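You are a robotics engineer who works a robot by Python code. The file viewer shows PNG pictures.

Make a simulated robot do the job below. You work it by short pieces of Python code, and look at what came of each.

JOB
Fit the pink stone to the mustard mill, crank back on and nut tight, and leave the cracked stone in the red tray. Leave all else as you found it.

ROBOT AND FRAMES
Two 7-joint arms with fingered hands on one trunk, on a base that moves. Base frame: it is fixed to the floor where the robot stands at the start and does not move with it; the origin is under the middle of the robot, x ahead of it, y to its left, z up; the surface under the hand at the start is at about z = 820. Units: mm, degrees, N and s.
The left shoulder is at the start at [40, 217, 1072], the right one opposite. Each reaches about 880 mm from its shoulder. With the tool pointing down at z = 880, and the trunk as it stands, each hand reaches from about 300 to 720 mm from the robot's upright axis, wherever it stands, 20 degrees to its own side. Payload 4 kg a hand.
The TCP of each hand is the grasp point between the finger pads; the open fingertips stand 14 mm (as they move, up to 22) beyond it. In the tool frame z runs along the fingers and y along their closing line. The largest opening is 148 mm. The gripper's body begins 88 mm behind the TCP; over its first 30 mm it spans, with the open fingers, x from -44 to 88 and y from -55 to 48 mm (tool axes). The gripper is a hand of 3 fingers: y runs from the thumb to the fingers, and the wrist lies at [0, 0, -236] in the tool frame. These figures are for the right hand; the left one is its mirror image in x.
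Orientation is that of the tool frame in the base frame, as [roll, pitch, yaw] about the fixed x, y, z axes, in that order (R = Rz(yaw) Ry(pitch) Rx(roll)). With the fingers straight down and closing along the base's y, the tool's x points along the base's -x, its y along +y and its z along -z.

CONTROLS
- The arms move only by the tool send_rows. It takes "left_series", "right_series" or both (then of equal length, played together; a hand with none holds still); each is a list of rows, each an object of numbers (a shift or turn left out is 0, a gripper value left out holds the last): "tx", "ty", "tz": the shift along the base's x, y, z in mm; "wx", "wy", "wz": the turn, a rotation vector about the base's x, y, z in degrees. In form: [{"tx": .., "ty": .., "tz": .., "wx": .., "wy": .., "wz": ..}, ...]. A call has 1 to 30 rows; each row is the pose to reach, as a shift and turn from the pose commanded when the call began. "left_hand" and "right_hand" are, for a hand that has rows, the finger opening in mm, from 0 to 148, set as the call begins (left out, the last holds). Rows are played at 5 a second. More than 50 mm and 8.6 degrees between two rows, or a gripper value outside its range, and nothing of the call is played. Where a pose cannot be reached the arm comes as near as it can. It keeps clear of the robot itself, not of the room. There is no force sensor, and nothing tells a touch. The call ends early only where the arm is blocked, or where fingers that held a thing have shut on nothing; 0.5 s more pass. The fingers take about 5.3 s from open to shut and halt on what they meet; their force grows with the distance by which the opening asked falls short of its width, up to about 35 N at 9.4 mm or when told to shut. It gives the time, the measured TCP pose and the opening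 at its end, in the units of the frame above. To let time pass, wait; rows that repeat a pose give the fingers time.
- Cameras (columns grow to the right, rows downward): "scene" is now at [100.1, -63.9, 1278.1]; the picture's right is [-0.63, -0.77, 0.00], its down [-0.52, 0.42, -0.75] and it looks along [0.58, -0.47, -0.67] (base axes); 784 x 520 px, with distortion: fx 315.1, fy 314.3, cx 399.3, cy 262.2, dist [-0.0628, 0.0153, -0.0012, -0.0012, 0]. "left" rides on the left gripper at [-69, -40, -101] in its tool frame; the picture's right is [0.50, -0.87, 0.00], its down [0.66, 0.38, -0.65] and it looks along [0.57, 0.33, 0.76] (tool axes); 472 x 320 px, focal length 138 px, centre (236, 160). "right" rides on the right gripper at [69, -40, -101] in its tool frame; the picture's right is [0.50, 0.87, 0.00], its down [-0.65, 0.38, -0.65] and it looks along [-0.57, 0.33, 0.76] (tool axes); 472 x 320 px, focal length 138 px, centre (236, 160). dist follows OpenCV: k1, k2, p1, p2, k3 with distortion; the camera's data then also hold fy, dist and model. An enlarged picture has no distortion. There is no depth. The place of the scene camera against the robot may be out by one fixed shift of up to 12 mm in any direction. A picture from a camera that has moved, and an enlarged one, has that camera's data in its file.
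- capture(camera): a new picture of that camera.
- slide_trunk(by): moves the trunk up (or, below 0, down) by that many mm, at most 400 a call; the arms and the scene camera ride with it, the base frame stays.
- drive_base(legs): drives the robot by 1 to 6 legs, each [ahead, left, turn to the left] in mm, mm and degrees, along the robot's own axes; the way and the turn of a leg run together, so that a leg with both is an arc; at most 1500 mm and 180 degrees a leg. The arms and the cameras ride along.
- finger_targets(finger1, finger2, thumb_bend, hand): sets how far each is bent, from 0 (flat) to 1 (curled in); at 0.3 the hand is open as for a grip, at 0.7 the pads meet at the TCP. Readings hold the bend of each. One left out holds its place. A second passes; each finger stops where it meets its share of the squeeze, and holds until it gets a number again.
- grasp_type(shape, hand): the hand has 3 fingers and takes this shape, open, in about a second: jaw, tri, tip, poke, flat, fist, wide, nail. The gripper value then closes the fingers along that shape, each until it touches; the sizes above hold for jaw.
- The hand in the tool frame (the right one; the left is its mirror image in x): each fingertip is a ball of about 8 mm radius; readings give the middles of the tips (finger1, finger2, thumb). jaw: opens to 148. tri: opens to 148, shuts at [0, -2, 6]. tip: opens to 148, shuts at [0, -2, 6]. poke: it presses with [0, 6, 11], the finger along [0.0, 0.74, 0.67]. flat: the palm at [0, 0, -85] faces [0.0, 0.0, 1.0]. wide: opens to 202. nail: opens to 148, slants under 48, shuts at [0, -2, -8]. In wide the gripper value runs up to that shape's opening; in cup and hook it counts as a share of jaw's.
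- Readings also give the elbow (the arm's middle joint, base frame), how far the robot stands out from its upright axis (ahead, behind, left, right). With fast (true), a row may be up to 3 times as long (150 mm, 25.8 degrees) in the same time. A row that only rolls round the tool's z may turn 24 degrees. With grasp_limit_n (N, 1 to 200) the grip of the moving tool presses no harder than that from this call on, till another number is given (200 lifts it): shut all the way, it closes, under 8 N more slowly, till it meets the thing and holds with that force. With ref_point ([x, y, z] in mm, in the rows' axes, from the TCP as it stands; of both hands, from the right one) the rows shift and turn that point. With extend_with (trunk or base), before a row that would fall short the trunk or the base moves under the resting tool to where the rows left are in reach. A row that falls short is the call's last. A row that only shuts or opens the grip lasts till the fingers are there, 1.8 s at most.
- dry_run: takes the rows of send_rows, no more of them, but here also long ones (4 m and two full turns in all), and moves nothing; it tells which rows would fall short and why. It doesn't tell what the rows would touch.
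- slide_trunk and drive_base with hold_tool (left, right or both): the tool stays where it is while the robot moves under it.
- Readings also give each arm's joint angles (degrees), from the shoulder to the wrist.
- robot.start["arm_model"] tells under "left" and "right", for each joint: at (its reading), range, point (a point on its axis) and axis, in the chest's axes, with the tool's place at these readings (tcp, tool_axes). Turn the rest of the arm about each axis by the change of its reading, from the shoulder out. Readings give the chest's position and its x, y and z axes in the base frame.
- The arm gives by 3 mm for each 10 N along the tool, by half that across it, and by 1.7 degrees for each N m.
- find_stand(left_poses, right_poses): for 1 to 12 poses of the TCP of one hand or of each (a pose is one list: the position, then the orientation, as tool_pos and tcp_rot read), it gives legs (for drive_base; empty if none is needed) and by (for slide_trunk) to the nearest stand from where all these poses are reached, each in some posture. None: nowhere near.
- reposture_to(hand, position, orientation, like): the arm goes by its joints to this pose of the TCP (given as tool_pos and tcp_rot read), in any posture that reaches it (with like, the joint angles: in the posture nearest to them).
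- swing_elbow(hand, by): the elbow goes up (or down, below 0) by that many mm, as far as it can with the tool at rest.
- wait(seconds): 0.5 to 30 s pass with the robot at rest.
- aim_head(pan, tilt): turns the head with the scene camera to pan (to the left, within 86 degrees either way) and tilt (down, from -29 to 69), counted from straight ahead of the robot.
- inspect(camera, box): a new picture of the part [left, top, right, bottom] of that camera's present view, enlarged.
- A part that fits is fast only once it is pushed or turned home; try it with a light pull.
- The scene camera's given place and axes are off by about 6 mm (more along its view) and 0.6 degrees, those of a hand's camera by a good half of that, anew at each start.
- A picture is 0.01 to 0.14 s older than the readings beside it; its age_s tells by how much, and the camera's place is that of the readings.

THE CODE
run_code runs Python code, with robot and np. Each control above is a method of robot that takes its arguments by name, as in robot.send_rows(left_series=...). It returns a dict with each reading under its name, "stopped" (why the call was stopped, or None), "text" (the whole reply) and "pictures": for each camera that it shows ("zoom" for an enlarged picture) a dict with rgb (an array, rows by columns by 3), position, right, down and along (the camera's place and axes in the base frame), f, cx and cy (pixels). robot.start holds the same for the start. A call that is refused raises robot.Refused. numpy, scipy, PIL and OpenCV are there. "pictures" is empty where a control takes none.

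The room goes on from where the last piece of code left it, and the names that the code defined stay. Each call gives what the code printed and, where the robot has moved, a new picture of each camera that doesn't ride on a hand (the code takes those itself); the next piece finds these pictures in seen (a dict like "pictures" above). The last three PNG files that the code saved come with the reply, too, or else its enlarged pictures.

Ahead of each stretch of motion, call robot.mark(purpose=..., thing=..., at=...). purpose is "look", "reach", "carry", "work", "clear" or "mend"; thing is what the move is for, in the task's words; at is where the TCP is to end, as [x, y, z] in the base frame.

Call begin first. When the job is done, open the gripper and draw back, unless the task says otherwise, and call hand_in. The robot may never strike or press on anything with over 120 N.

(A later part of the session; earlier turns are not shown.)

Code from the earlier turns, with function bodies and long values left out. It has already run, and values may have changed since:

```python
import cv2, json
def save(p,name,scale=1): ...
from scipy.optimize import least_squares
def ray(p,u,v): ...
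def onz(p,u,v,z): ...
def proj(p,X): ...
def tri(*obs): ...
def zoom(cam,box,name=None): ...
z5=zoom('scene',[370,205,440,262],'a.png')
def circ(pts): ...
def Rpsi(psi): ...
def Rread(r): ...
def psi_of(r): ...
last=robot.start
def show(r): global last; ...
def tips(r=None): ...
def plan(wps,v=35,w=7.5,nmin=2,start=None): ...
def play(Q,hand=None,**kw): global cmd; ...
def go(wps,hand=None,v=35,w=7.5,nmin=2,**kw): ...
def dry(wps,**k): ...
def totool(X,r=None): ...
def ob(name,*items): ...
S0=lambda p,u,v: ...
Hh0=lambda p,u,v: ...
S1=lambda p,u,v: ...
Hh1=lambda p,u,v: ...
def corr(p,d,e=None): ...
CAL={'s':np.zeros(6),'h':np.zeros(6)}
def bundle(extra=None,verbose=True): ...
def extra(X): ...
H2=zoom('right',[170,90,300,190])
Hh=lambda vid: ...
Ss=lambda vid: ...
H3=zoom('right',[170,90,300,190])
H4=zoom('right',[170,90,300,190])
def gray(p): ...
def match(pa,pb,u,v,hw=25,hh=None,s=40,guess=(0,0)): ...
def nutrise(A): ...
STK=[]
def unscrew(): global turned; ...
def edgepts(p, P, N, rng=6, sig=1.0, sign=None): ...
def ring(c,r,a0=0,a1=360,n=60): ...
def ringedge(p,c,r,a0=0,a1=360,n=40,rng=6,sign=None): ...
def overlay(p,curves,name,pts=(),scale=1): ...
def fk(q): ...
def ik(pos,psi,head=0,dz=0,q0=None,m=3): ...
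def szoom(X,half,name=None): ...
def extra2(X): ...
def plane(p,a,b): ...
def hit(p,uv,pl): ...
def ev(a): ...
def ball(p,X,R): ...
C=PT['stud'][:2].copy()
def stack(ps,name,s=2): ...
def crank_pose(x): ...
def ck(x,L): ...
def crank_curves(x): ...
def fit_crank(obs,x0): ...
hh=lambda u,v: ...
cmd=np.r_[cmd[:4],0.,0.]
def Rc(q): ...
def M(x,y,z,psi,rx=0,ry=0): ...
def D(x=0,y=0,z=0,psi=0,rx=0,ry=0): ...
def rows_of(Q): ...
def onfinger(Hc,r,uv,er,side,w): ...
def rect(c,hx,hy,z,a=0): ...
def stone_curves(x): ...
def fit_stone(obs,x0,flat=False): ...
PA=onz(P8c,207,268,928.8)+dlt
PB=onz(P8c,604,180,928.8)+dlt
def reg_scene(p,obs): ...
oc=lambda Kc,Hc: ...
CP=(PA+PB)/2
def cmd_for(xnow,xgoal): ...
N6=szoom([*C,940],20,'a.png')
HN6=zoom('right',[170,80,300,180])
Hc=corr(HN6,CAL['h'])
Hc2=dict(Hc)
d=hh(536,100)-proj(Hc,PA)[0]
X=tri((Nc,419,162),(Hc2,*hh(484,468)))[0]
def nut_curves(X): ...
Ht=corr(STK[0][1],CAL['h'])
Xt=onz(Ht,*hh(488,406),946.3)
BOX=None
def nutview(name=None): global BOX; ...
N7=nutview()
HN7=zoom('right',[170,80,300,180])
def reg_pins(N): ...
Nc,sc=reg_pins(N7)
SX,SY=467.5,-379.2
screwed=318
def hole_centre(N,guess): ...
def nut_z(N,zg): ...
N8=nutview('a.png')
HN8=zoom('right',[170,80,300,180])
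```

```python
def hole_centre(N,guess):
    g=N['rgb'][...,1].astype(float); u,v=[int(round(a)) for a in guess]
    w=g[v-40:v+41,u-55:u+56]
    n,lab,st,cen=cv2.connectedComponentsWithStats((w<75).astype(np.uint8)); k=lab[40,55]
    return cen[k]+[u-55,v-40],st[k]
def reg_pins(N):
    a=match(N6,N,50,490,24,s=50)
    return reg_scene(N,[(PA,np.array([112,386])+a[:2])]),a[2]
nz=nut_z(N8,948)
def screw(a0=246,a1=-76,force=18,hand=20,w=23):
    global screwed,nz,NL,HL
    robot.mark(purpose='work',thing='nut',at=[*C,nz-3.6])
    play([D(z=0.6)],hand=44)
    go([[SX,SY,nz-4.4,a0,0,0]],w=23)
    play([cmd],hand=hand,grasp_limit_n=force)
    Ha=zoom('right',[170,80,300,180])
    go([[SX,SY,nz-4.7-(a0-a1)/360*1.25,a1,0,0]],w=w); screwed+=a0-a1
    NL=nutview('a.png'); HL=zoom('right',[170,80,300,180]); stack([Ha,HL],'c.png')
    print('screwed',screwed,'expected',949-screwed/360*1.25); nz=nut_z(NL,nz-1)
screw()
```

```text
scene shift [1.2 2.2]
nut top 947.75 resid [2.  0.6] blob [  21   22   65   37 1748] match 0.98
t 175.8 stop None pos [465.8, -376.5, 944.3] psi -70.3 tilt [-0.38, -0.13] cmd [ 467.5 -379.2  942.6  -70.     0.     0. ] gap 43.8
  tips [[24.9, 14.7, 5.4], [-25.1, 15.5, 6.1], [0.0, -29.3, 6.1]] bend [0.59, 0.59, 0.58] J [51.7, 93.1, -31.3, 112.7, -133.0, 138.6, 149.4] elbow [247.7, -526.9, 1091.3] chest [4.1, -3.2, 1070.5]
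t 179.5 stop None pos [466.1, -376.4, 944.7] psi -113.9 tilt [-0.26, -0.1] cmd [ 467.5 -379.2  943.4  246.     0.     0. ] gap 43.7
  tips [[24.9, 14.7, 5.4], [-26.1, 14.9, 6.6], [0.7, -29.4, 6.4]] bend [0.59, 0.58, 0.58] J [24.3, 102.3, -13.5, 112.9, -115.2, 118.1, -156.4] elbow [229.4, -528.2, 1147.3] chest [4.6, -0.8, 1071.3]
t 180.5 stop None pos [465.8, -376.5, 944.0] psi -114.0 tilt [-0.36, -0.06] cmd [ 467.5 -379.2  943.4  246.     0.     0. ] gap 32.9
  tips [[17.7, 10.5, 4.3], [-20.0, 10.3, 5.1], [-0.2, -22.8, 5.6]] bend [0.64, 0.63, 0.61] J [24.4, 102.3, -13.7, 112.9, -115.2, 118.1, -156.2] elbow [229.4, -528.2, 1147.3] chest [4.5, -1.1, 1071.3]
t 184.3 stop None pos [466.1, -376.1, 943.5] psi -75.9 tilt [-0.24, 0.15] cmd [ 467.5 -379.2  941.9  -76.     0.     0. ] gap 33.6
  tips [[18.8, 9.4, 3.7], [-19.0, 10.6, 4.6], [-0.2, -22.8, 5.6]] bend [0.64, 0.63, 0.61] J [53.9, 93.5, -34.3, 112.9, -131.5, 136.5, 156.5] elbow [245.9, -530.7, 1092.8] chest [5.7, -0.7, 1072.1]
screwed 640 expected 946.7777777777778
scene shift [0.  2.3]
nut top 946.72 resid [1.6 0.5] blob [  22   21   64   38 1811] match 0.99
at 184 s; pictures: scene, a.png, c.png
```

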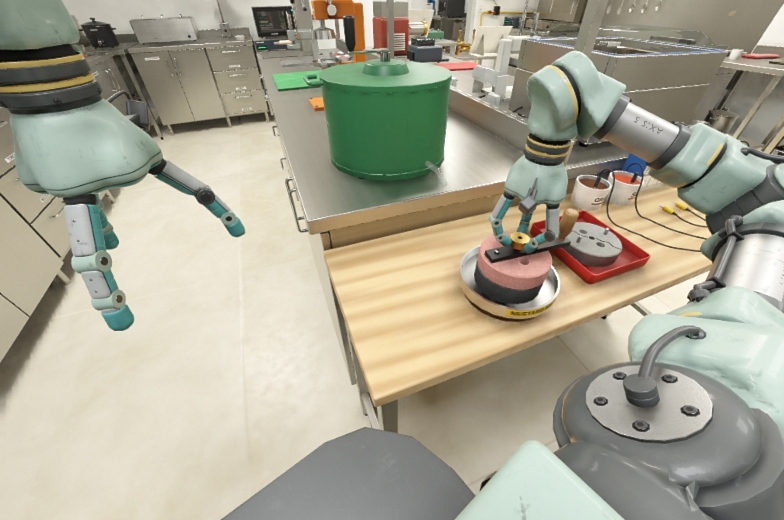

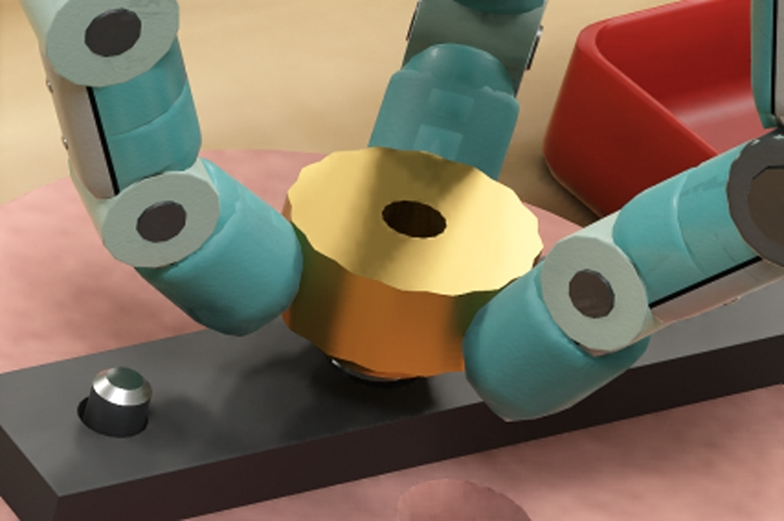

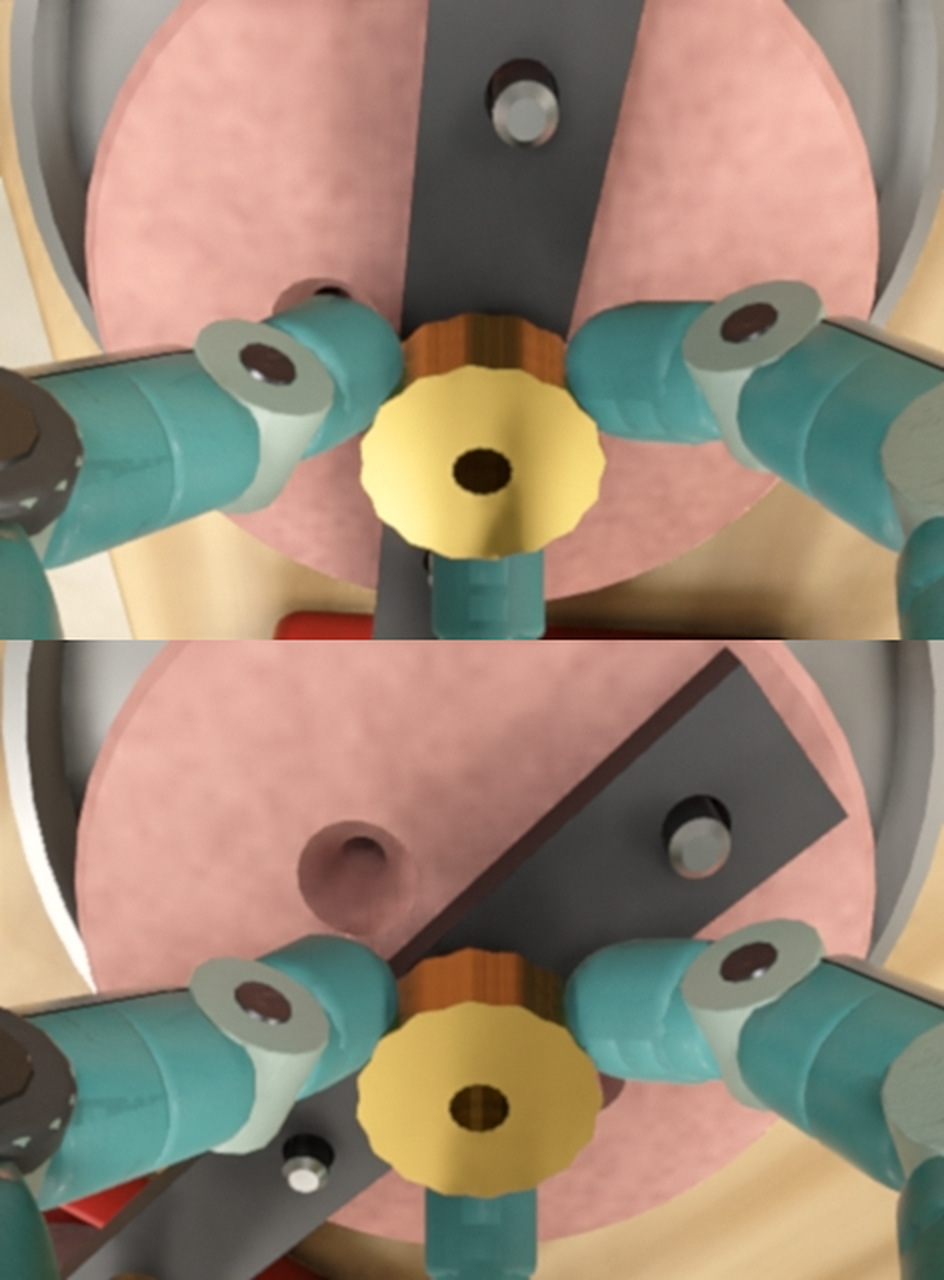

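```python
screw()
if abs(nz-(949-screwed/360*1.25))<0.4: screw()
```

```text
t 185.6 stop None pos [466.5, -376.4, 946.4] psi -75.9 tilt [-0.24, 0.15] cmd [ 467.5 -379.2  942.5  -76.     0.     0. ] gap 44.6
  tips [[24.6, 15.0, 6.2], [-25.4, 13.9, 5.0], [-0.5, -29.5, 4.8]] bend [0.59, 0.59, 0.58] J [53.9, 93.4, -34.0, 112.9, -131.9, 137.2, 156.0] elbow [246.9, -528.9, 1092.0] chest [5.6, -0.8, 1072.1]
t 189.3 stop None pos [465.3, -376.6, 943.3] psi -114.1 tilt [-0.36, -0.06] cmd [ 467.5 -379.2  942.3  246.     0.     0. ] gap 44.1
  tips [[26.1, 14.6, 5.8], [-26.1, 15.3, 5.4], [-0.5, -29.5, 4.8]] bend [0.58, 0.58, 0.58] J [25.7, 101.7, -14.5, 112.9, -116.0, 119.1, -156.7] elbow [232.9, -527.7, 1142.9] chest [4.1, -2.1, 1070.2]
t 190.3 stop None pos [466.8, -377.0, 942.2] psi -114.3 tilt [-0.22, -0.01] cmd [ 467.5 -379.2  942.3  246.     0.     0. ] gap 30.0
  tips [[17.7, 9.8, 5.6], [-19.2, 9.8, 5.6], [-0.4, -21.9, 5.0]] bend [0.63, 0.63, 0.62] J [25.5, 101.6, -14.3, 112.9, -116.2, 119.1, -156.5] elbow [232.9, -527.7, 1142.9] chest [4.1, -2.4, 1070.1]
t 194.1 stop None pos [466.2, -375.5, 942.6] psi -76.4 tilt [-0.15, -0.24] cmd [ 467.5 -379.2  940.9  -76.     0.     0. ] gap 30.1
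  tips [[19.2, 9.8, 4.3], [-19.2, 9.8, 5.6], [-0.4, -21.9, 5.0]] bend [0.63, 0.63, 0.62] J [54.0, 93.5, -34.6, 113.2, -131.7, 136.3, 157.3] elbow [246.5, -527.7, 1096.7] chest [3.8, -2.2, 1070.5]
screwed 962 expected 945.6597222222222
scene shift [0.5 2.5]
nut top 945.60 resid [1.9 0.6] blob [  21   21   65   38 1821] match 0.99
t 195.2 stop None pos [465.0, -376.0, 943.8] psi -76.3 tilt [0.05, -0.19] cmd [ 467.5 -379.2  941.5  -76.     0.     0. ] gap 44.0
  tips [[25.9, 14.1, 5.8], [-26.2, 14.9, 6.0], [0.5, -30.4, 6.2]] bend [0.59, 0.58, 0.58] J [54.1, 93.6, -34.4, 113.3, -131.8, 136.6, 157.1] elbow [243.1, -530.1, 1096.6] chest [4.2, -2.1, 1070.5]
t 198.9 stop None pos [465.0, -376.1, 942.8] psi -114.2 tilt [-0.31, -0.19] cmd [ 467.5 -379.2  941.2  246.     0.     0. ] gap 44.1
  tips [[25.9, 14.1, 5.8], [-26.2, 14.9, 6.0], [0.5, -30.4, 6.2]] bend [0.58, 0.58, 0.58] J [26.4, 101.1, -14.8, 113.1, -117.2, 120.0, -156.6] elbow [232.2, -529.7, 1138.7] chest [4.0, -2.1, 1070.7]
t 200.5 stop None pos [466.1, -376.1, 942.6] psi -114.4 tilt [-0.4, -0.15] cmd [ 467.5 -379.2  941.2  246.     0.     0. ] gap 31.7
  tips [[18.9, 10.0, 5.2], [-19.0, 10.8, 5.1], [-0.1, -22.2, 4.8]] bend [0.63, 0.63, 0.62] J [26.6, 101.1, -15.1, 113.2, -117.1, 119.9, -156.4] elbow [232.2, -529.7, 1138.7] chest [4.4, -2.4, 1070.6]
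t 204.1 stop None pos [466.0, -376.9, 941.5] psi -76.3 tilt [-0.39, -0.09] cmd [ 467.5 -379.2  939.8  -76.     0.     0. ] gap 31.6
  tips [[18.9, 10.0, 5.2], [-19.3, 10.3, 3.9], [-0.1, -22.2, 4.8]] bend [0.63, 0.63, 0.62] J [53.6, 93.4, -34.2, 113.1, -131.8, 136.7, 156.8] elbow [247.6, -530.0, 1090.1] chest [4.3, -2.4, 1069.8]
screwed 1284 expected 944.5416666666666
scene shift [0.2 2.5]
nut top 944.53 resid [1.7 0.6] blob [  21   22   65   38 1823] match 0.99
at 204 s; pictures: scene, a.png, c.png
```

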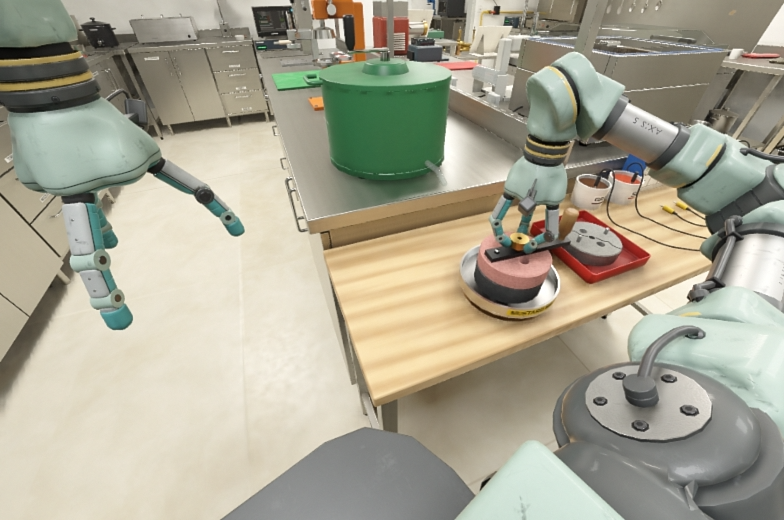

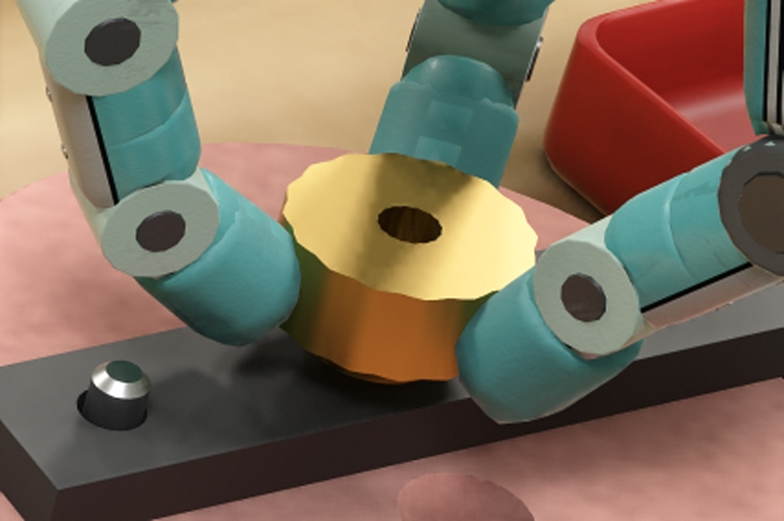

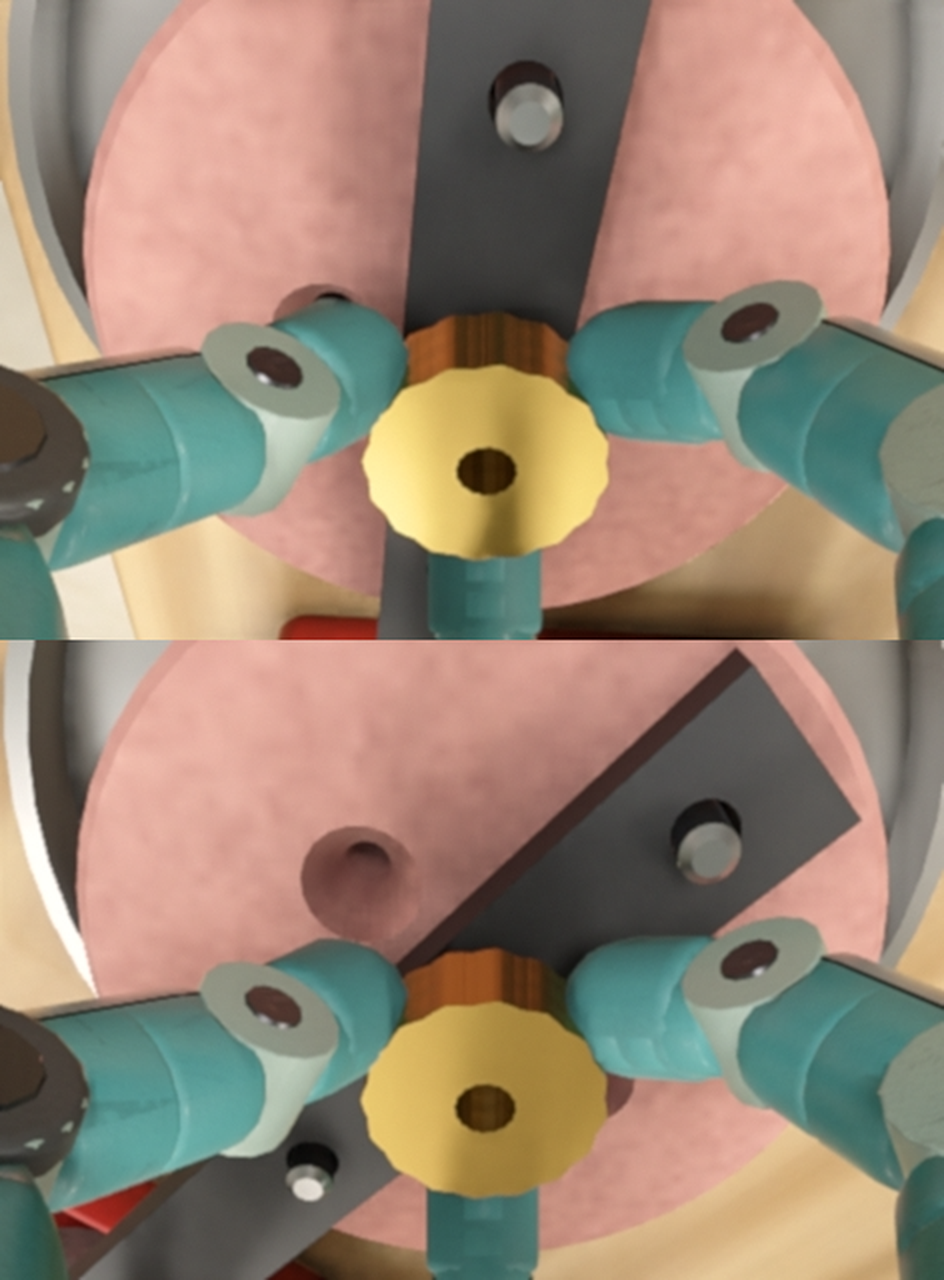

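```python
def twist(r=None):
    r=r or last; t=np.array(r['right_fingertips']); a=np.degrees(np.arctan2(t[:,1],t[:,0]))-[30,150,-90]; return a, round(a.mean(),1)
robot.mark(purpose='work',thing='nut',at=[*C,941.5])
play([D(z=0.6)],hand=44)
go([[SX,SY,940.2,215,0,0]],w=23)
MB=[455,215,575,325]; M0=zoom('scene',MB)
play([cmd],hand=12,grasp_limit_n=35); print(twist())
HF=[zoom('right',[185,115,287,185])]
go([[SX,SY,939.7,85,0,0]],w=20); print(twist()); HF.append(zoom('right',[185,115,287,185]))
go([[SX,SY,939.6,55,0,0]],w=10); print(twist()); HF.append(zoom('right',[185,115,287,185]))
NL=nutview('a.png'); nut_z(NL,944); M1=zoom('scene',MB,'b.png'); stack(HF,'c.png',1)
```

```text
t 206.0 stop None pos [466.5, -377.4, 941.6] psi -76.3 tilt [-0.29, -0.07] cmd [ 467.5 -379.2  940.4  -76.     0.     0. ] gap 43.7
  tips [[26.6, 15.2, 5.6], [-25.8, 14.1, 5.9], [-0.4, -29.5, 5.7]] bend [0.59, 0.58, 0.58] J [53.5, 93.3, -33.9, 112.9, -132.1, 137.1, 156.5] elbow [247.6, -530.0, 1090.1] chest [4.1, -2.1, 1069.8]
t 209.4 stop None pos [466.9, -375.9, 940.9] psi -144.9 tilt [-0.38, -0.15] cmd [ 467.5 -379.2  940.2  215.     0.     0. ] gap 43.7
  tips [[25.1, 14.9, 5.3], [-25.8, 14.1, 5.9], [-0.4, -29.5, 5.7]] bend [0.59, 0.58, 0.58] J [31.3, 97.8, -16.7, 113.1, -122.4, 126.1, -128.6] elbow [237.3, -532.2, 1125.0] chest [4.1, -2.1, 1070.3]
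t 210.6 stop None pos [465.6, -375.6, 940.7] psi -145.0 tilt [-0.47, -0.2] cmd [ 467.5 -379.2  940.2  215.     0.     0. ] gap 28.1
  tips [[18.6, 9.6, 5.3], [-19.0, 10.7, 6.3], [0.0, -21.6, 5.2]] bend [0.63, 0.62, 0.62] J [31.3, 97.8, -16.9, 113.2, -122.4, 126.0, -128.4] elbow [238.8, -528.0, 1121.9] chest [4.0, -2.4, 1070.3]
(array([-2.7,  0.6,  0. ]), np.float64(-0.7))
t 213.3 stop None pos [466.9, -377.2, 939.2] psi 84.8 tilt [-0.08, 0.21] cmd [ 467.5 -379.2  939.7   85.     0.     0. ] gap 29.6
  tips [[18.6, 9.6, 5.3], [-19.0, 10.7, 6.3], [0.0, -20.0, 3.7]] bend [0.63, 0.63, 0.62] J [46.1, 94.7, -28.3, 113.2, -128.3, 132.6, -1.8] elbow [240.7, -530.5, 1102.5] chest [3.9, -2.9, 1070.8]
(array([-2.7,  0.6,  0. ]), np.float64(-0.7))
t 215.6 stop None pos [467.0, -376.9, 939.2] psi 55.2 tilt [-0.11, 0.2] cmd [ 467.5 -379.2  939.6   55.     0.     0. ] gap 29.8
  tips [[20.1, 9.0, 5.8], [-17.0, 11.3, 5.3], [-0.1, -19.6, 5.0]] bend [0.63, 0.63, 0.62] J [48.0, 94.5, -29.9, 113.4, -128.9, 133.1, 27.4] elbow [241.4, -532.5, 1099.1] chest [4.2, -2.5, 1070.8]
(array([-5.9, -3.6, -0.3]), np.float64(-3.3))
scene shift [-0.   2.4]
nut top 944.03 resid [2.1 0.7] blob [  21   20   65   38 1752] match 0.98
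at 216 s; pictures: scene, a.png, b.png, c.png
```

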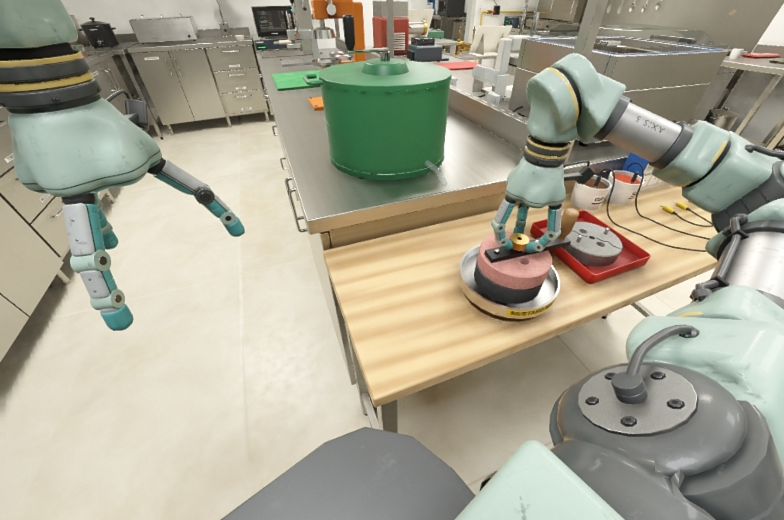

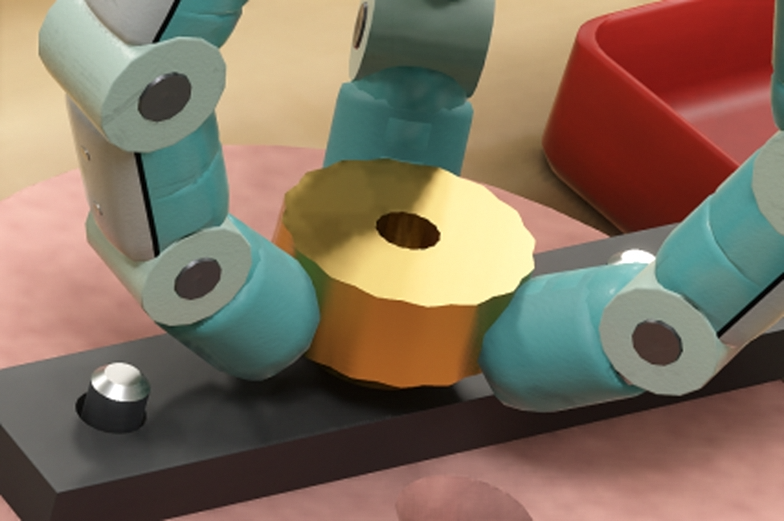

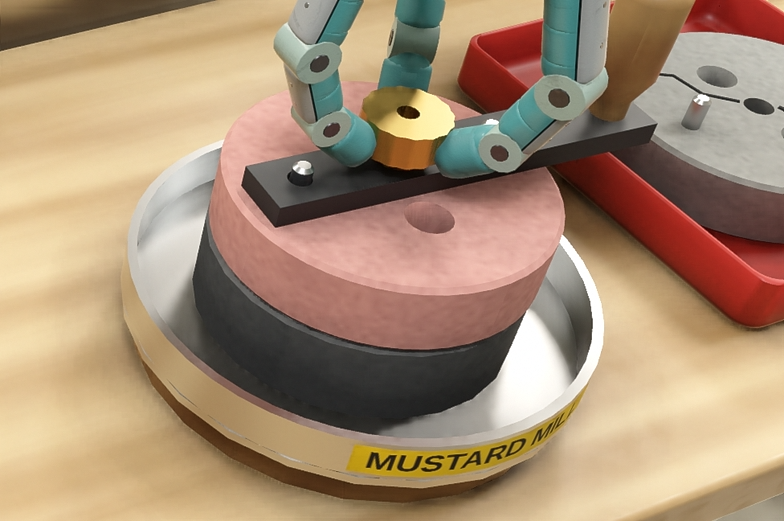

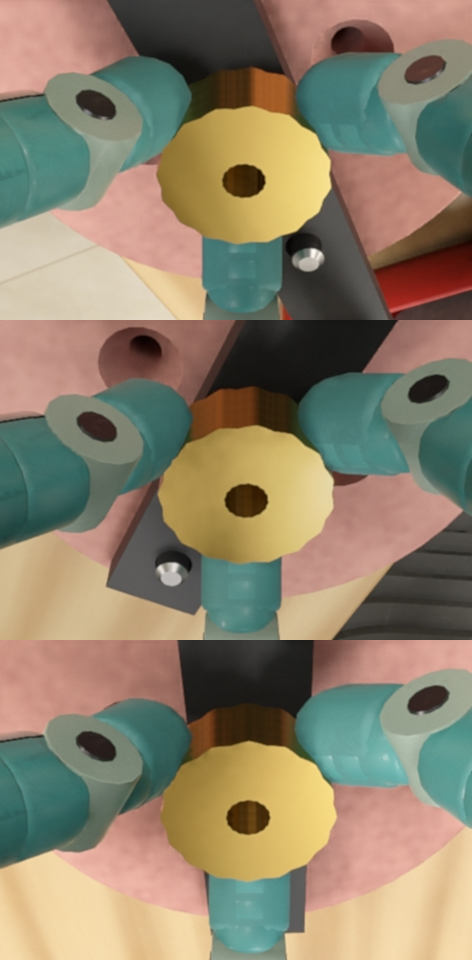

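```python
def lobes(H,z=944.0):
    Hc=corr(H,CAL['h']); g=proj(Hc,[*C,z])[0]
    w=H['rgb'][...,1]; u,v=int(g[0]),int(g[1])
    c=np.r_[C,z]
    for it in range(3):
        E=ringedge(Hc,c,16.6,0,359,240,rng=7 if it==0 else 4); P=np.array([onz(Hc,*e,z) for e in E]); cc,r_,res=circ(P); k=abs(res)<0.8; cc,r_,res=circ(P[k]); P=P[k]; c=np.r_[cc,z]
    a=np.arctan2(P[:,1]-c[1],P[:,0]-c[0]); F=np.mean(res*np.exp(16j*a))
    return round(np.degrees(np.angle(F))/16%22.5,1),round(2*abs(F),2)
print([lobes(H) for H in HF],'hand',[215%22.5,84.8%22.5,55.2%22.5],'orig',lobes(H2),lobes(H3),lobes(H4),'hand -80',-80%22.5,9.8)
go([[SX,SY,939.6,30,0,0]],w=8); print(twist()); HF.append(zoom('right',[185,115,287,185])); print(lobes(HF[-1]),30%22.5)
NL=nutview('a.png'); nut_z(NL,944); M2=zoom('scene',MB,'b.png'); stack(HF[-2:],'c.png',2)
print('label',match(M0,M2,400,462,40,15),'bar',match(M0,M2,270,212,18),'tray',match(M0,M2,745,290,28))
```

```text
[(np.float64(15.0), np.float64(0.25)), (np.float64(19.3), np.float64(0.24)), (np.float64(18.1), np.float64(0.27))] hand [12.5, 17.299999999999997, 10.200000000000003] orig (np.float64(9.6), np.float64(0.23)) (np.float64(9.8), np.float64(0.23)) (np.float64(14.0), np.float64(0.23)) hand -80 10.0 9.8
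t 217.4 stop None pos [466.0, -376.5, 940.5] psi 30.7 tilt [0.0, -0.0] cmd [ 467.5 -379.2  939.6   30.     0.     0. ] gap 29.8
  tips [[22.0, 4.1, 5.1], [-18.5, 9.9, 5.4], [0.2, -18.1, 4.2]] bend [0.64, 0.63, 0.62] J [49.3, 94.2, -30.7, 113.4, -129.9, 134.1, 51.4] elbow [243.0, -530.7, 1097.6] chest [4.7, -2.4, 1070.5]
(array([-19.4,   1.8,   0.6]), np.float64(-5.7))
(np.float64(14.6), np.float64(0.25)) 7.5
scene shift [0.  2.7]
nut top 944.09 resid [0.7 0.2] blob [  22   21   65   37 1791] match 0.98
label [-1.9, 0.35, 0.97] bar [-2.31, 0.11, 0.99] tray [-0.97, -0.97, 1.0]
at 217 s; pictures: scene, a.png, b.png, c.png
```

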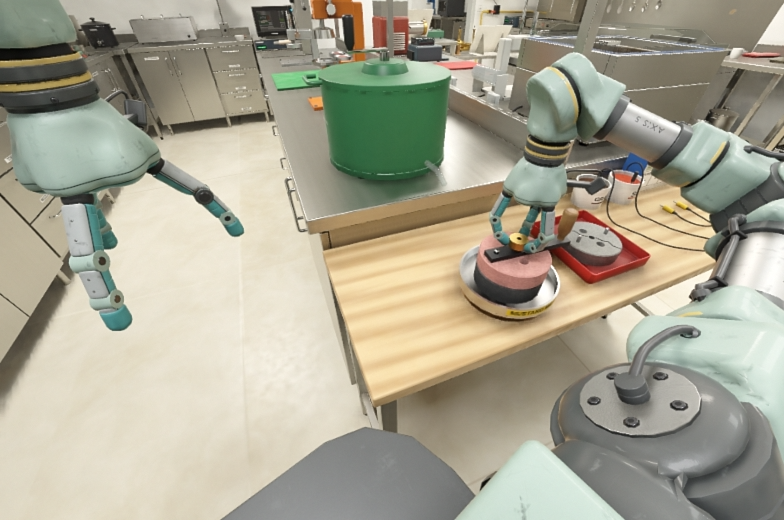

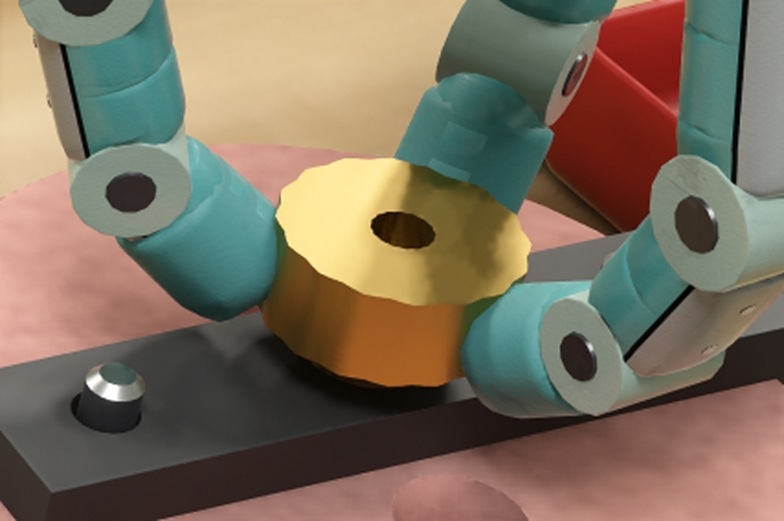

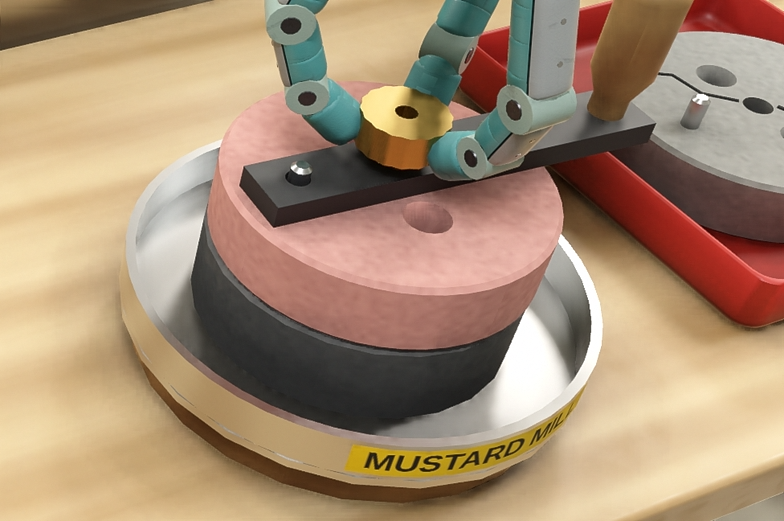

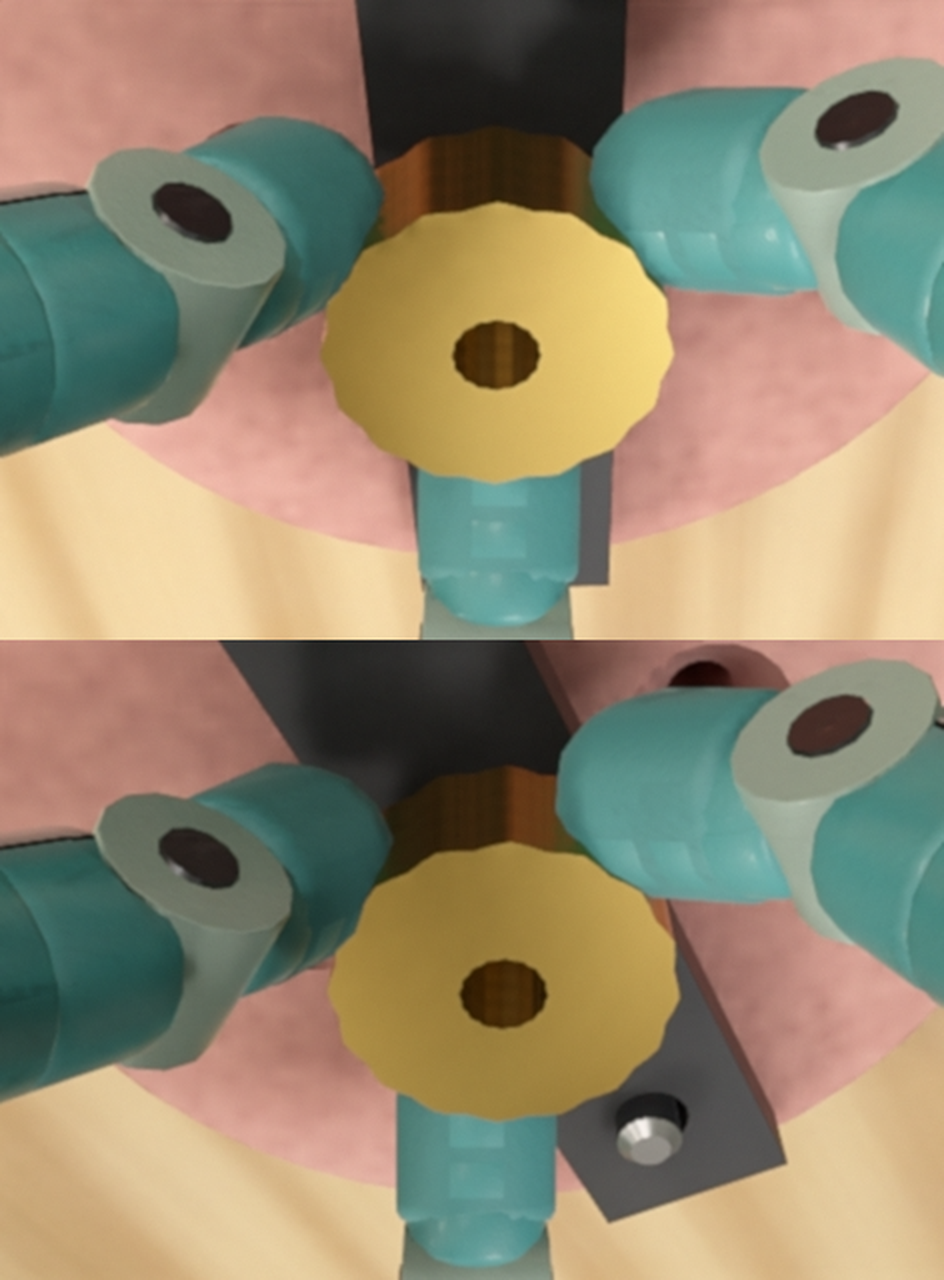

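```python
go([[SX,SY,939.6,18,0,0]],w=6); print(twist()); HF.append(zoom('right',[185,115,287,185])); print(lobes(HF[-1]))
M3=zoom('scene',MB,'b.png'); stack(HF[-2:],'c.png',2)
print('label',match(M0,M3,400,462,40,15),'bar',match(M0,M3,270,212,18),'tray',match(M0,M3,745,290,28))
```

```text
t 218.8 stop None pos [461.3, -386.7, 941.9] psi 17.2 tilt [0.15, -0.16] cmd [ 467.5 -379.2  939.6   18.     0.     0. ] gap 20.3
  tips [[7.6, -4.4, -2.1], [-9.4, -13.7, -5.4], [-0.2, -9.3, 1.8]] bend [0.74, 0.75, 0.66] J [50.2, 94.9, -31.8, 113.3, -129.8, 134.0, 64.3] elbow [240.6, -530.8, 1099.6] chest [1.1, -6.5, 1071.1]
(array([ -60.1, -274.5,   -1.2]), np.float64(-111.9))
(np.float64(18.0), np.float64(0.02))
label [-25.43, -1.76, 0.94] bar [-24.33, -3.9, 0.97] tray [-10.21, -3.89, 0.99]
at 219 s; pictures: scene, b.png, c.png
```

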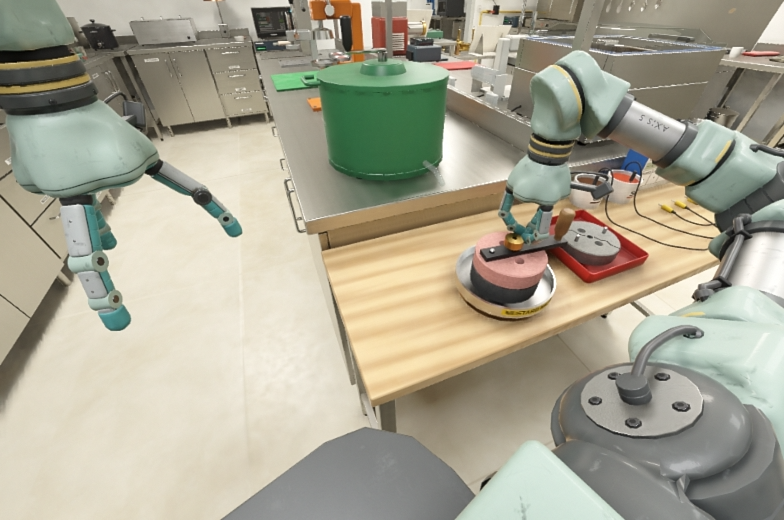

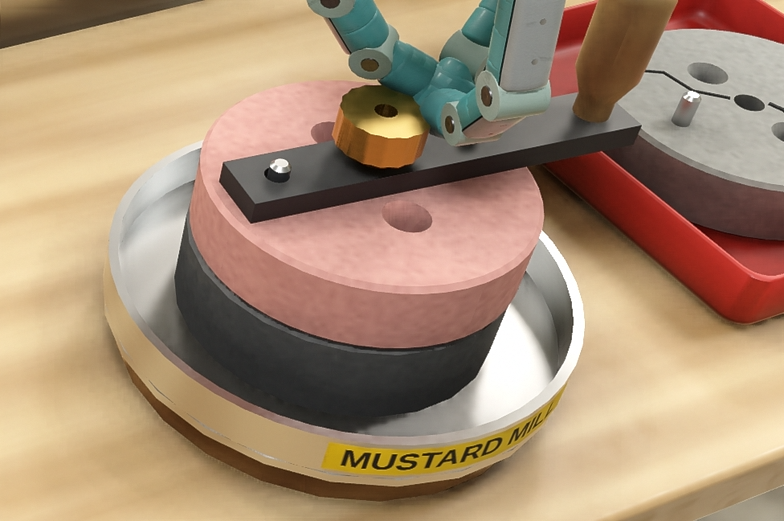

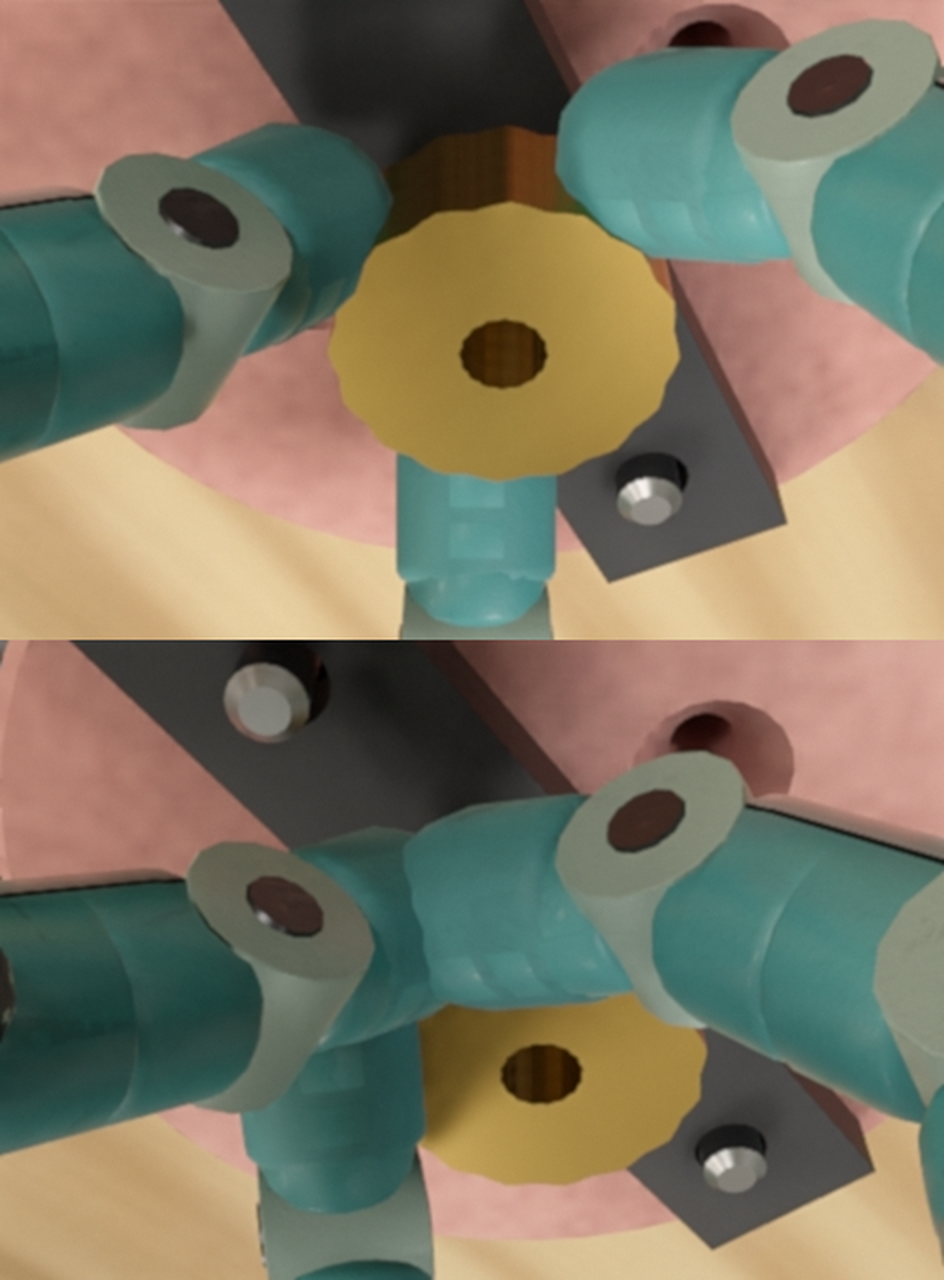

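```python
Mx=zoom('scene',[490,205,565,262],'a.png'); Mc=corr(M3,CAL['s']); Hc=corr(HF[-1],CAL['h'])
print(onz(Mc,386,110,944),onz(corr(M2,CAL['s']),406.5,112.5,944),onz(Hc,*hh(541,434),944),tri((Mc,386,110),(Hc,*hh(541,434))))
print(tips()); print(last['text'])
Hx=robot.capture(camera='right')['pictures']['right']; save(Hx,'b.png',2)
```

```text
[ 466.8 -372.6  944. ] [ 465.3 -375.6  944. ] [ 467.4 -373.3  944. ] (array([ 467.4, -373.1,  943.5]), [0.1568628313205276, 0.1568628313204585])
[[ 455.3 -393.1  944. ]
 [ 474.3 -397.   947.4]
 [ 464.2 -395.5  940.1]]
time: 218.8
left_tool_pos: [433.2, 125.0, 1071.7]
left_tcp_rot: [179.9, -0.1, -160.0]
left_finger_gap: 147.8
left_shape: jaw
left_bend: [0.3, 0.3, 0.3]
left_fingertips: [[-70.9, 41.5, 6.1], [70.8, 41.2, 5.7], [-0.2, -81.5, 6.0]]
left_joint angles: [118.7, 7.8, -88.3, 81.2, -105.0, 123.1, -56.4]
left_elbow: [256.8, 343.9, 1246.5]
right_tool_pos: [461.3, -386.7, 941.9]
right_tcp_rot: [-179.8, 0.1, -162.8]
right_finger_gap: 20.3
right_shape: jaw
right_bend: [0.74, 0.75, 0.66]
right_fingertips: [[7.6, -4.4, -2.1], [-9.4, -13.7, -5.4], [-0.2, -9.3, 1.8]]
right_joint angles: [50.2, 94.9, -31.8, 113.3, -129.8, 134.0, 64.3]
right_elbow: [240.6, -530.8, 1099.6]
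right joints allow a turn about the tool's z of: [110.0, -240.0]
trunk travel left (down, up): [-241.0, 265.0]
robot x, y, heading: [-3.0, 2.1, 20.2]
stands out: [546.0, 276.0, 290.0, 653.0]
chest position: [1.1, -6.5, 1071.1]
chest axes: [[0.9404, 0.3401, 0.0], [-0.3401, 0.9404, 0.0061], [0.0021, -0.0057, 1.0]]
head pan, tilt: [-39.2, 41.5]
at 219 s; pictures: a.png, b.png
```

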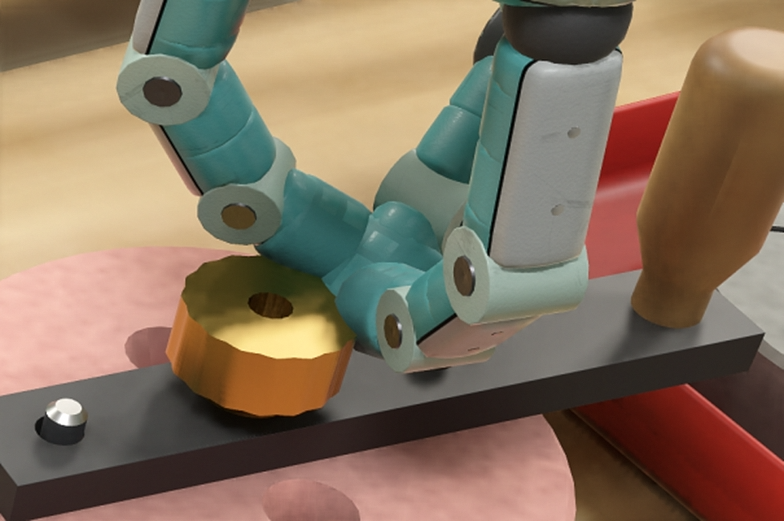

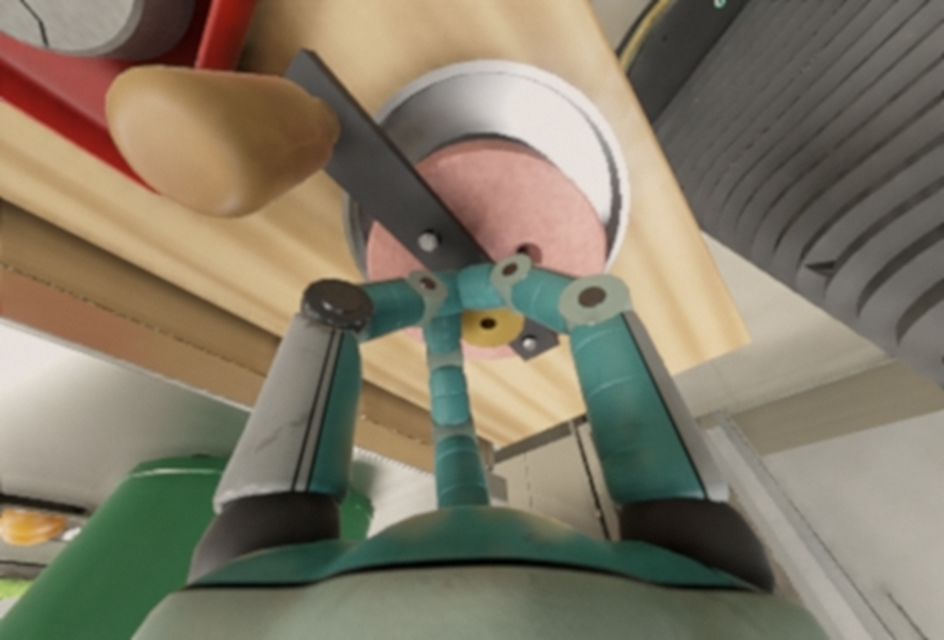

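```python
robot.mark(purpose='clear',thing='nut',at=[468,-390,985])
go([D(x=-2.5,y=-10,z=1),D(x=2,y=-18,z=7),D(x=3,y=-18,z=28)],v=[4,5,9])
go([M(467.2,-376,1000,18)],hand=56,v=8)
HV=zoom('right',[195,95,277,150]); save(HV,'b.png',2); NV=nutview('a.png'); M4=zoom('scene',MB,'c.png')
print('label',match(M0,M4,400,462,40,15),'bar',match(M0,M4,270,212,18),'tray',match(M0,M4,745,290,28))
```

```text
t 222.0 stop None pos [469.5, -394.2, 970.1] psi 17.9 tilt [0.16, 0.16] cmd [ 470.5 -397.2  967.6   18.     0.     0. ] gap 11.5
  tips [[12.4, 7.9, 6.0], [-13.2, 7.3, 5.8], [0.5, -14.1, 5.9]] bend [0.66, 0.66, 0.67] J [49.5, 93.6, -25.1, 108.8, -138.0, 146.0, 52.1] elbow [247.1, -530.0, 1099.2] chest [4.2, -1.0, 1070.4]
t 224.7 stop None pos [467.4, -377.5, 998.7] psi 17.9 tilt [0.16, 0.16] cmd [ 468.6 -379.   997.9   18.2    0.     0. ] gap 54.9
  tips [[30.4, 18.1, 6.5], [-31.0, 18.4, 5.5], [0.2, -35.8, 5.9]] bend [0.55, 0.55, 0.55] J [17.8, 103.8, 0.8, 108.8, -117.6, 129.1, 64.6] elbow [235.4, -524.1, 1163.0] chest [4.9, -0.6, 1071.3]
label [-13.46, 0.7, 0.95] bar [-11.24, -1.86, 0.97] tray [-1.04, 0.07, 0.99]
at 225 s; pictures: scene, b.png, a.png, c.png
```

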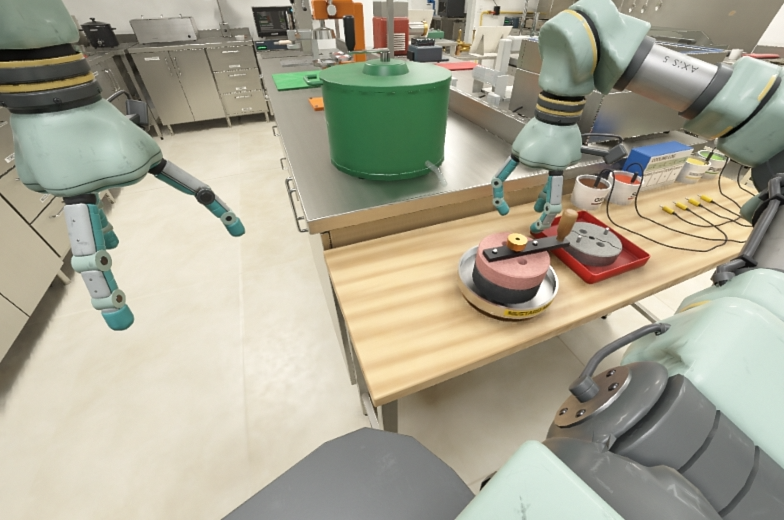

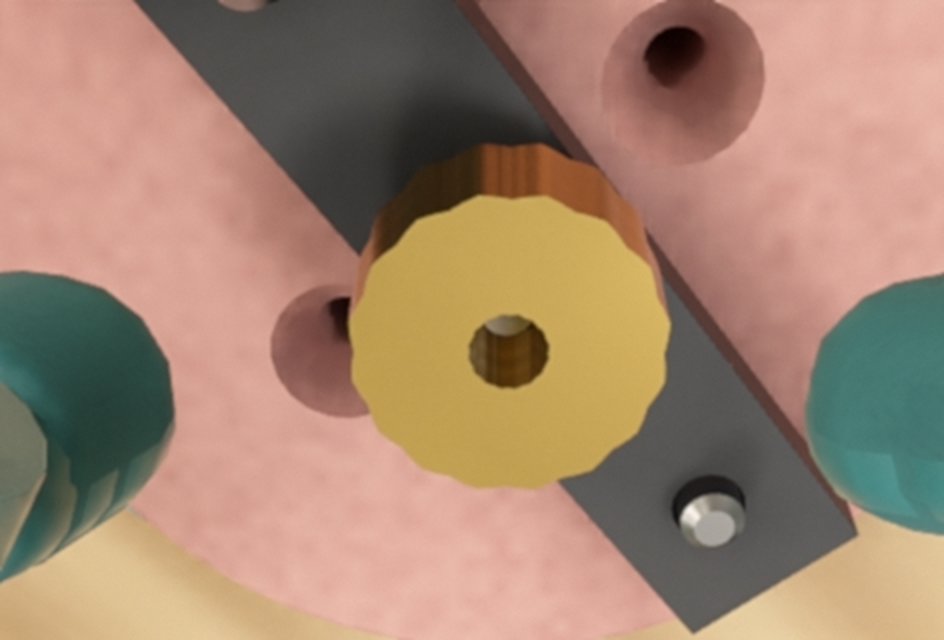

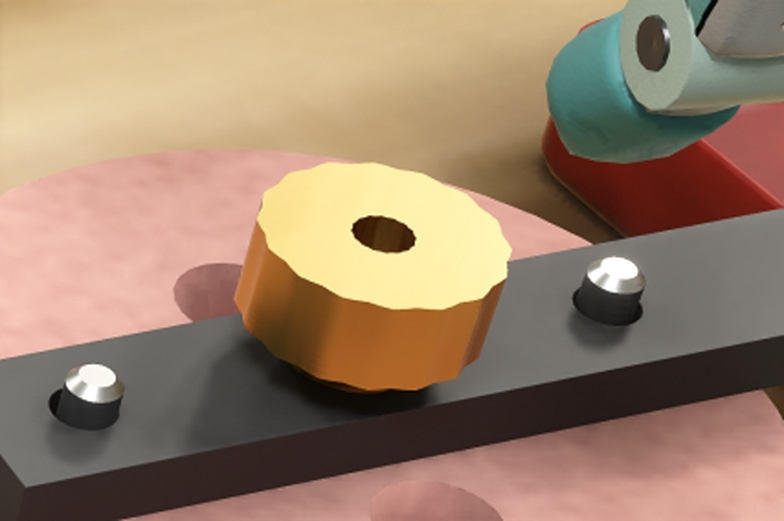

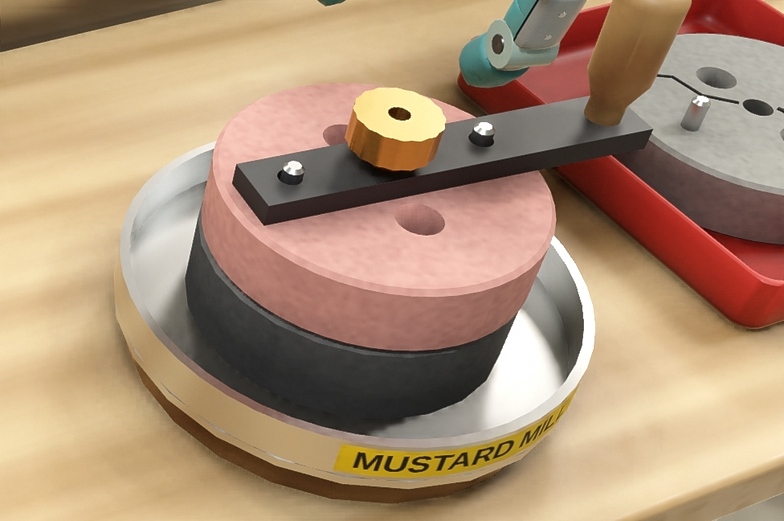

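```python
def lobes2(P,kind,uv,z=944.0,a0=0,a1=359):
    Hc=corr(P,CAL[kind]); c=onz(Hc,*uv,z)
    for it in range(3):
        E=ringedge(Hc,c,16.6,a0,a1,300,rng=7 if it==0 else 5); Q=np.array([onz(Hc,*e,z) for e in E]); cc,r_,res=circ(Q); k=abs(res)<0.8; cc,r_,res=circ(Q[k]); Q=Q[k]; c=np.r_[cc,z]
    a=np.arctan2(Q[:,1]-c[1],Q[:,0]-c[0]); F=np.mean(res*np.exp(16j*a))
    return c,round(np.degrees(np.angle(F))/16%22.5,1),round(2*abs(F),2)
print('now hand',lobes2(HV,'h',hh(509,351)),'now scene',lobes2(NV,'s',(384,234)))
print('before scene',lobes2(NL,'s',(403,229.5)),'start',lobes2(z5,'s',(374,204)))
Vc=corr(NV,CAL['s']); a=onz(Vc,98,375,928.8); b=onz(Vc,619,267,928.8); print(a,b,np.degrees(np.arctan2(*(b-a)[[1,0]])))
print(tri((Vc,384,234),(corr(HV,CAL['h']),*hh(509,351))),tri((Vc,98,375),(corr(HV,CAL['h']),*hh(715,527))))
```

```text
now hand (array([ 467.5, -371.3,  944. ]), np.float64(13.1), np.float64(0.24)) now scene (array([ 466.4, -372.3,  944. ]), np.float64(13.8), np.float64(0.25))
before scene (array([ 465.6, -375.6,  944. ]), np.float64(14.7), np.float64(0.25)) start (array([ 466. , -376.2,  944. ]), np.float64(10.5), np.float64(0.21))
[ 468.1 -331.7  928.8] [ 464.4 -415.   928.8] -92.50625170832967
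(array([ 466.7, -371.9,  944.5]), [0.6581258522041674, 0.6581258522041917]) (array([ 468.2, -331.1,  929.5]), [0.6583023320356863, 0.6583023320357011])
at 225 s; pictures: none, as the robot has not moved
```

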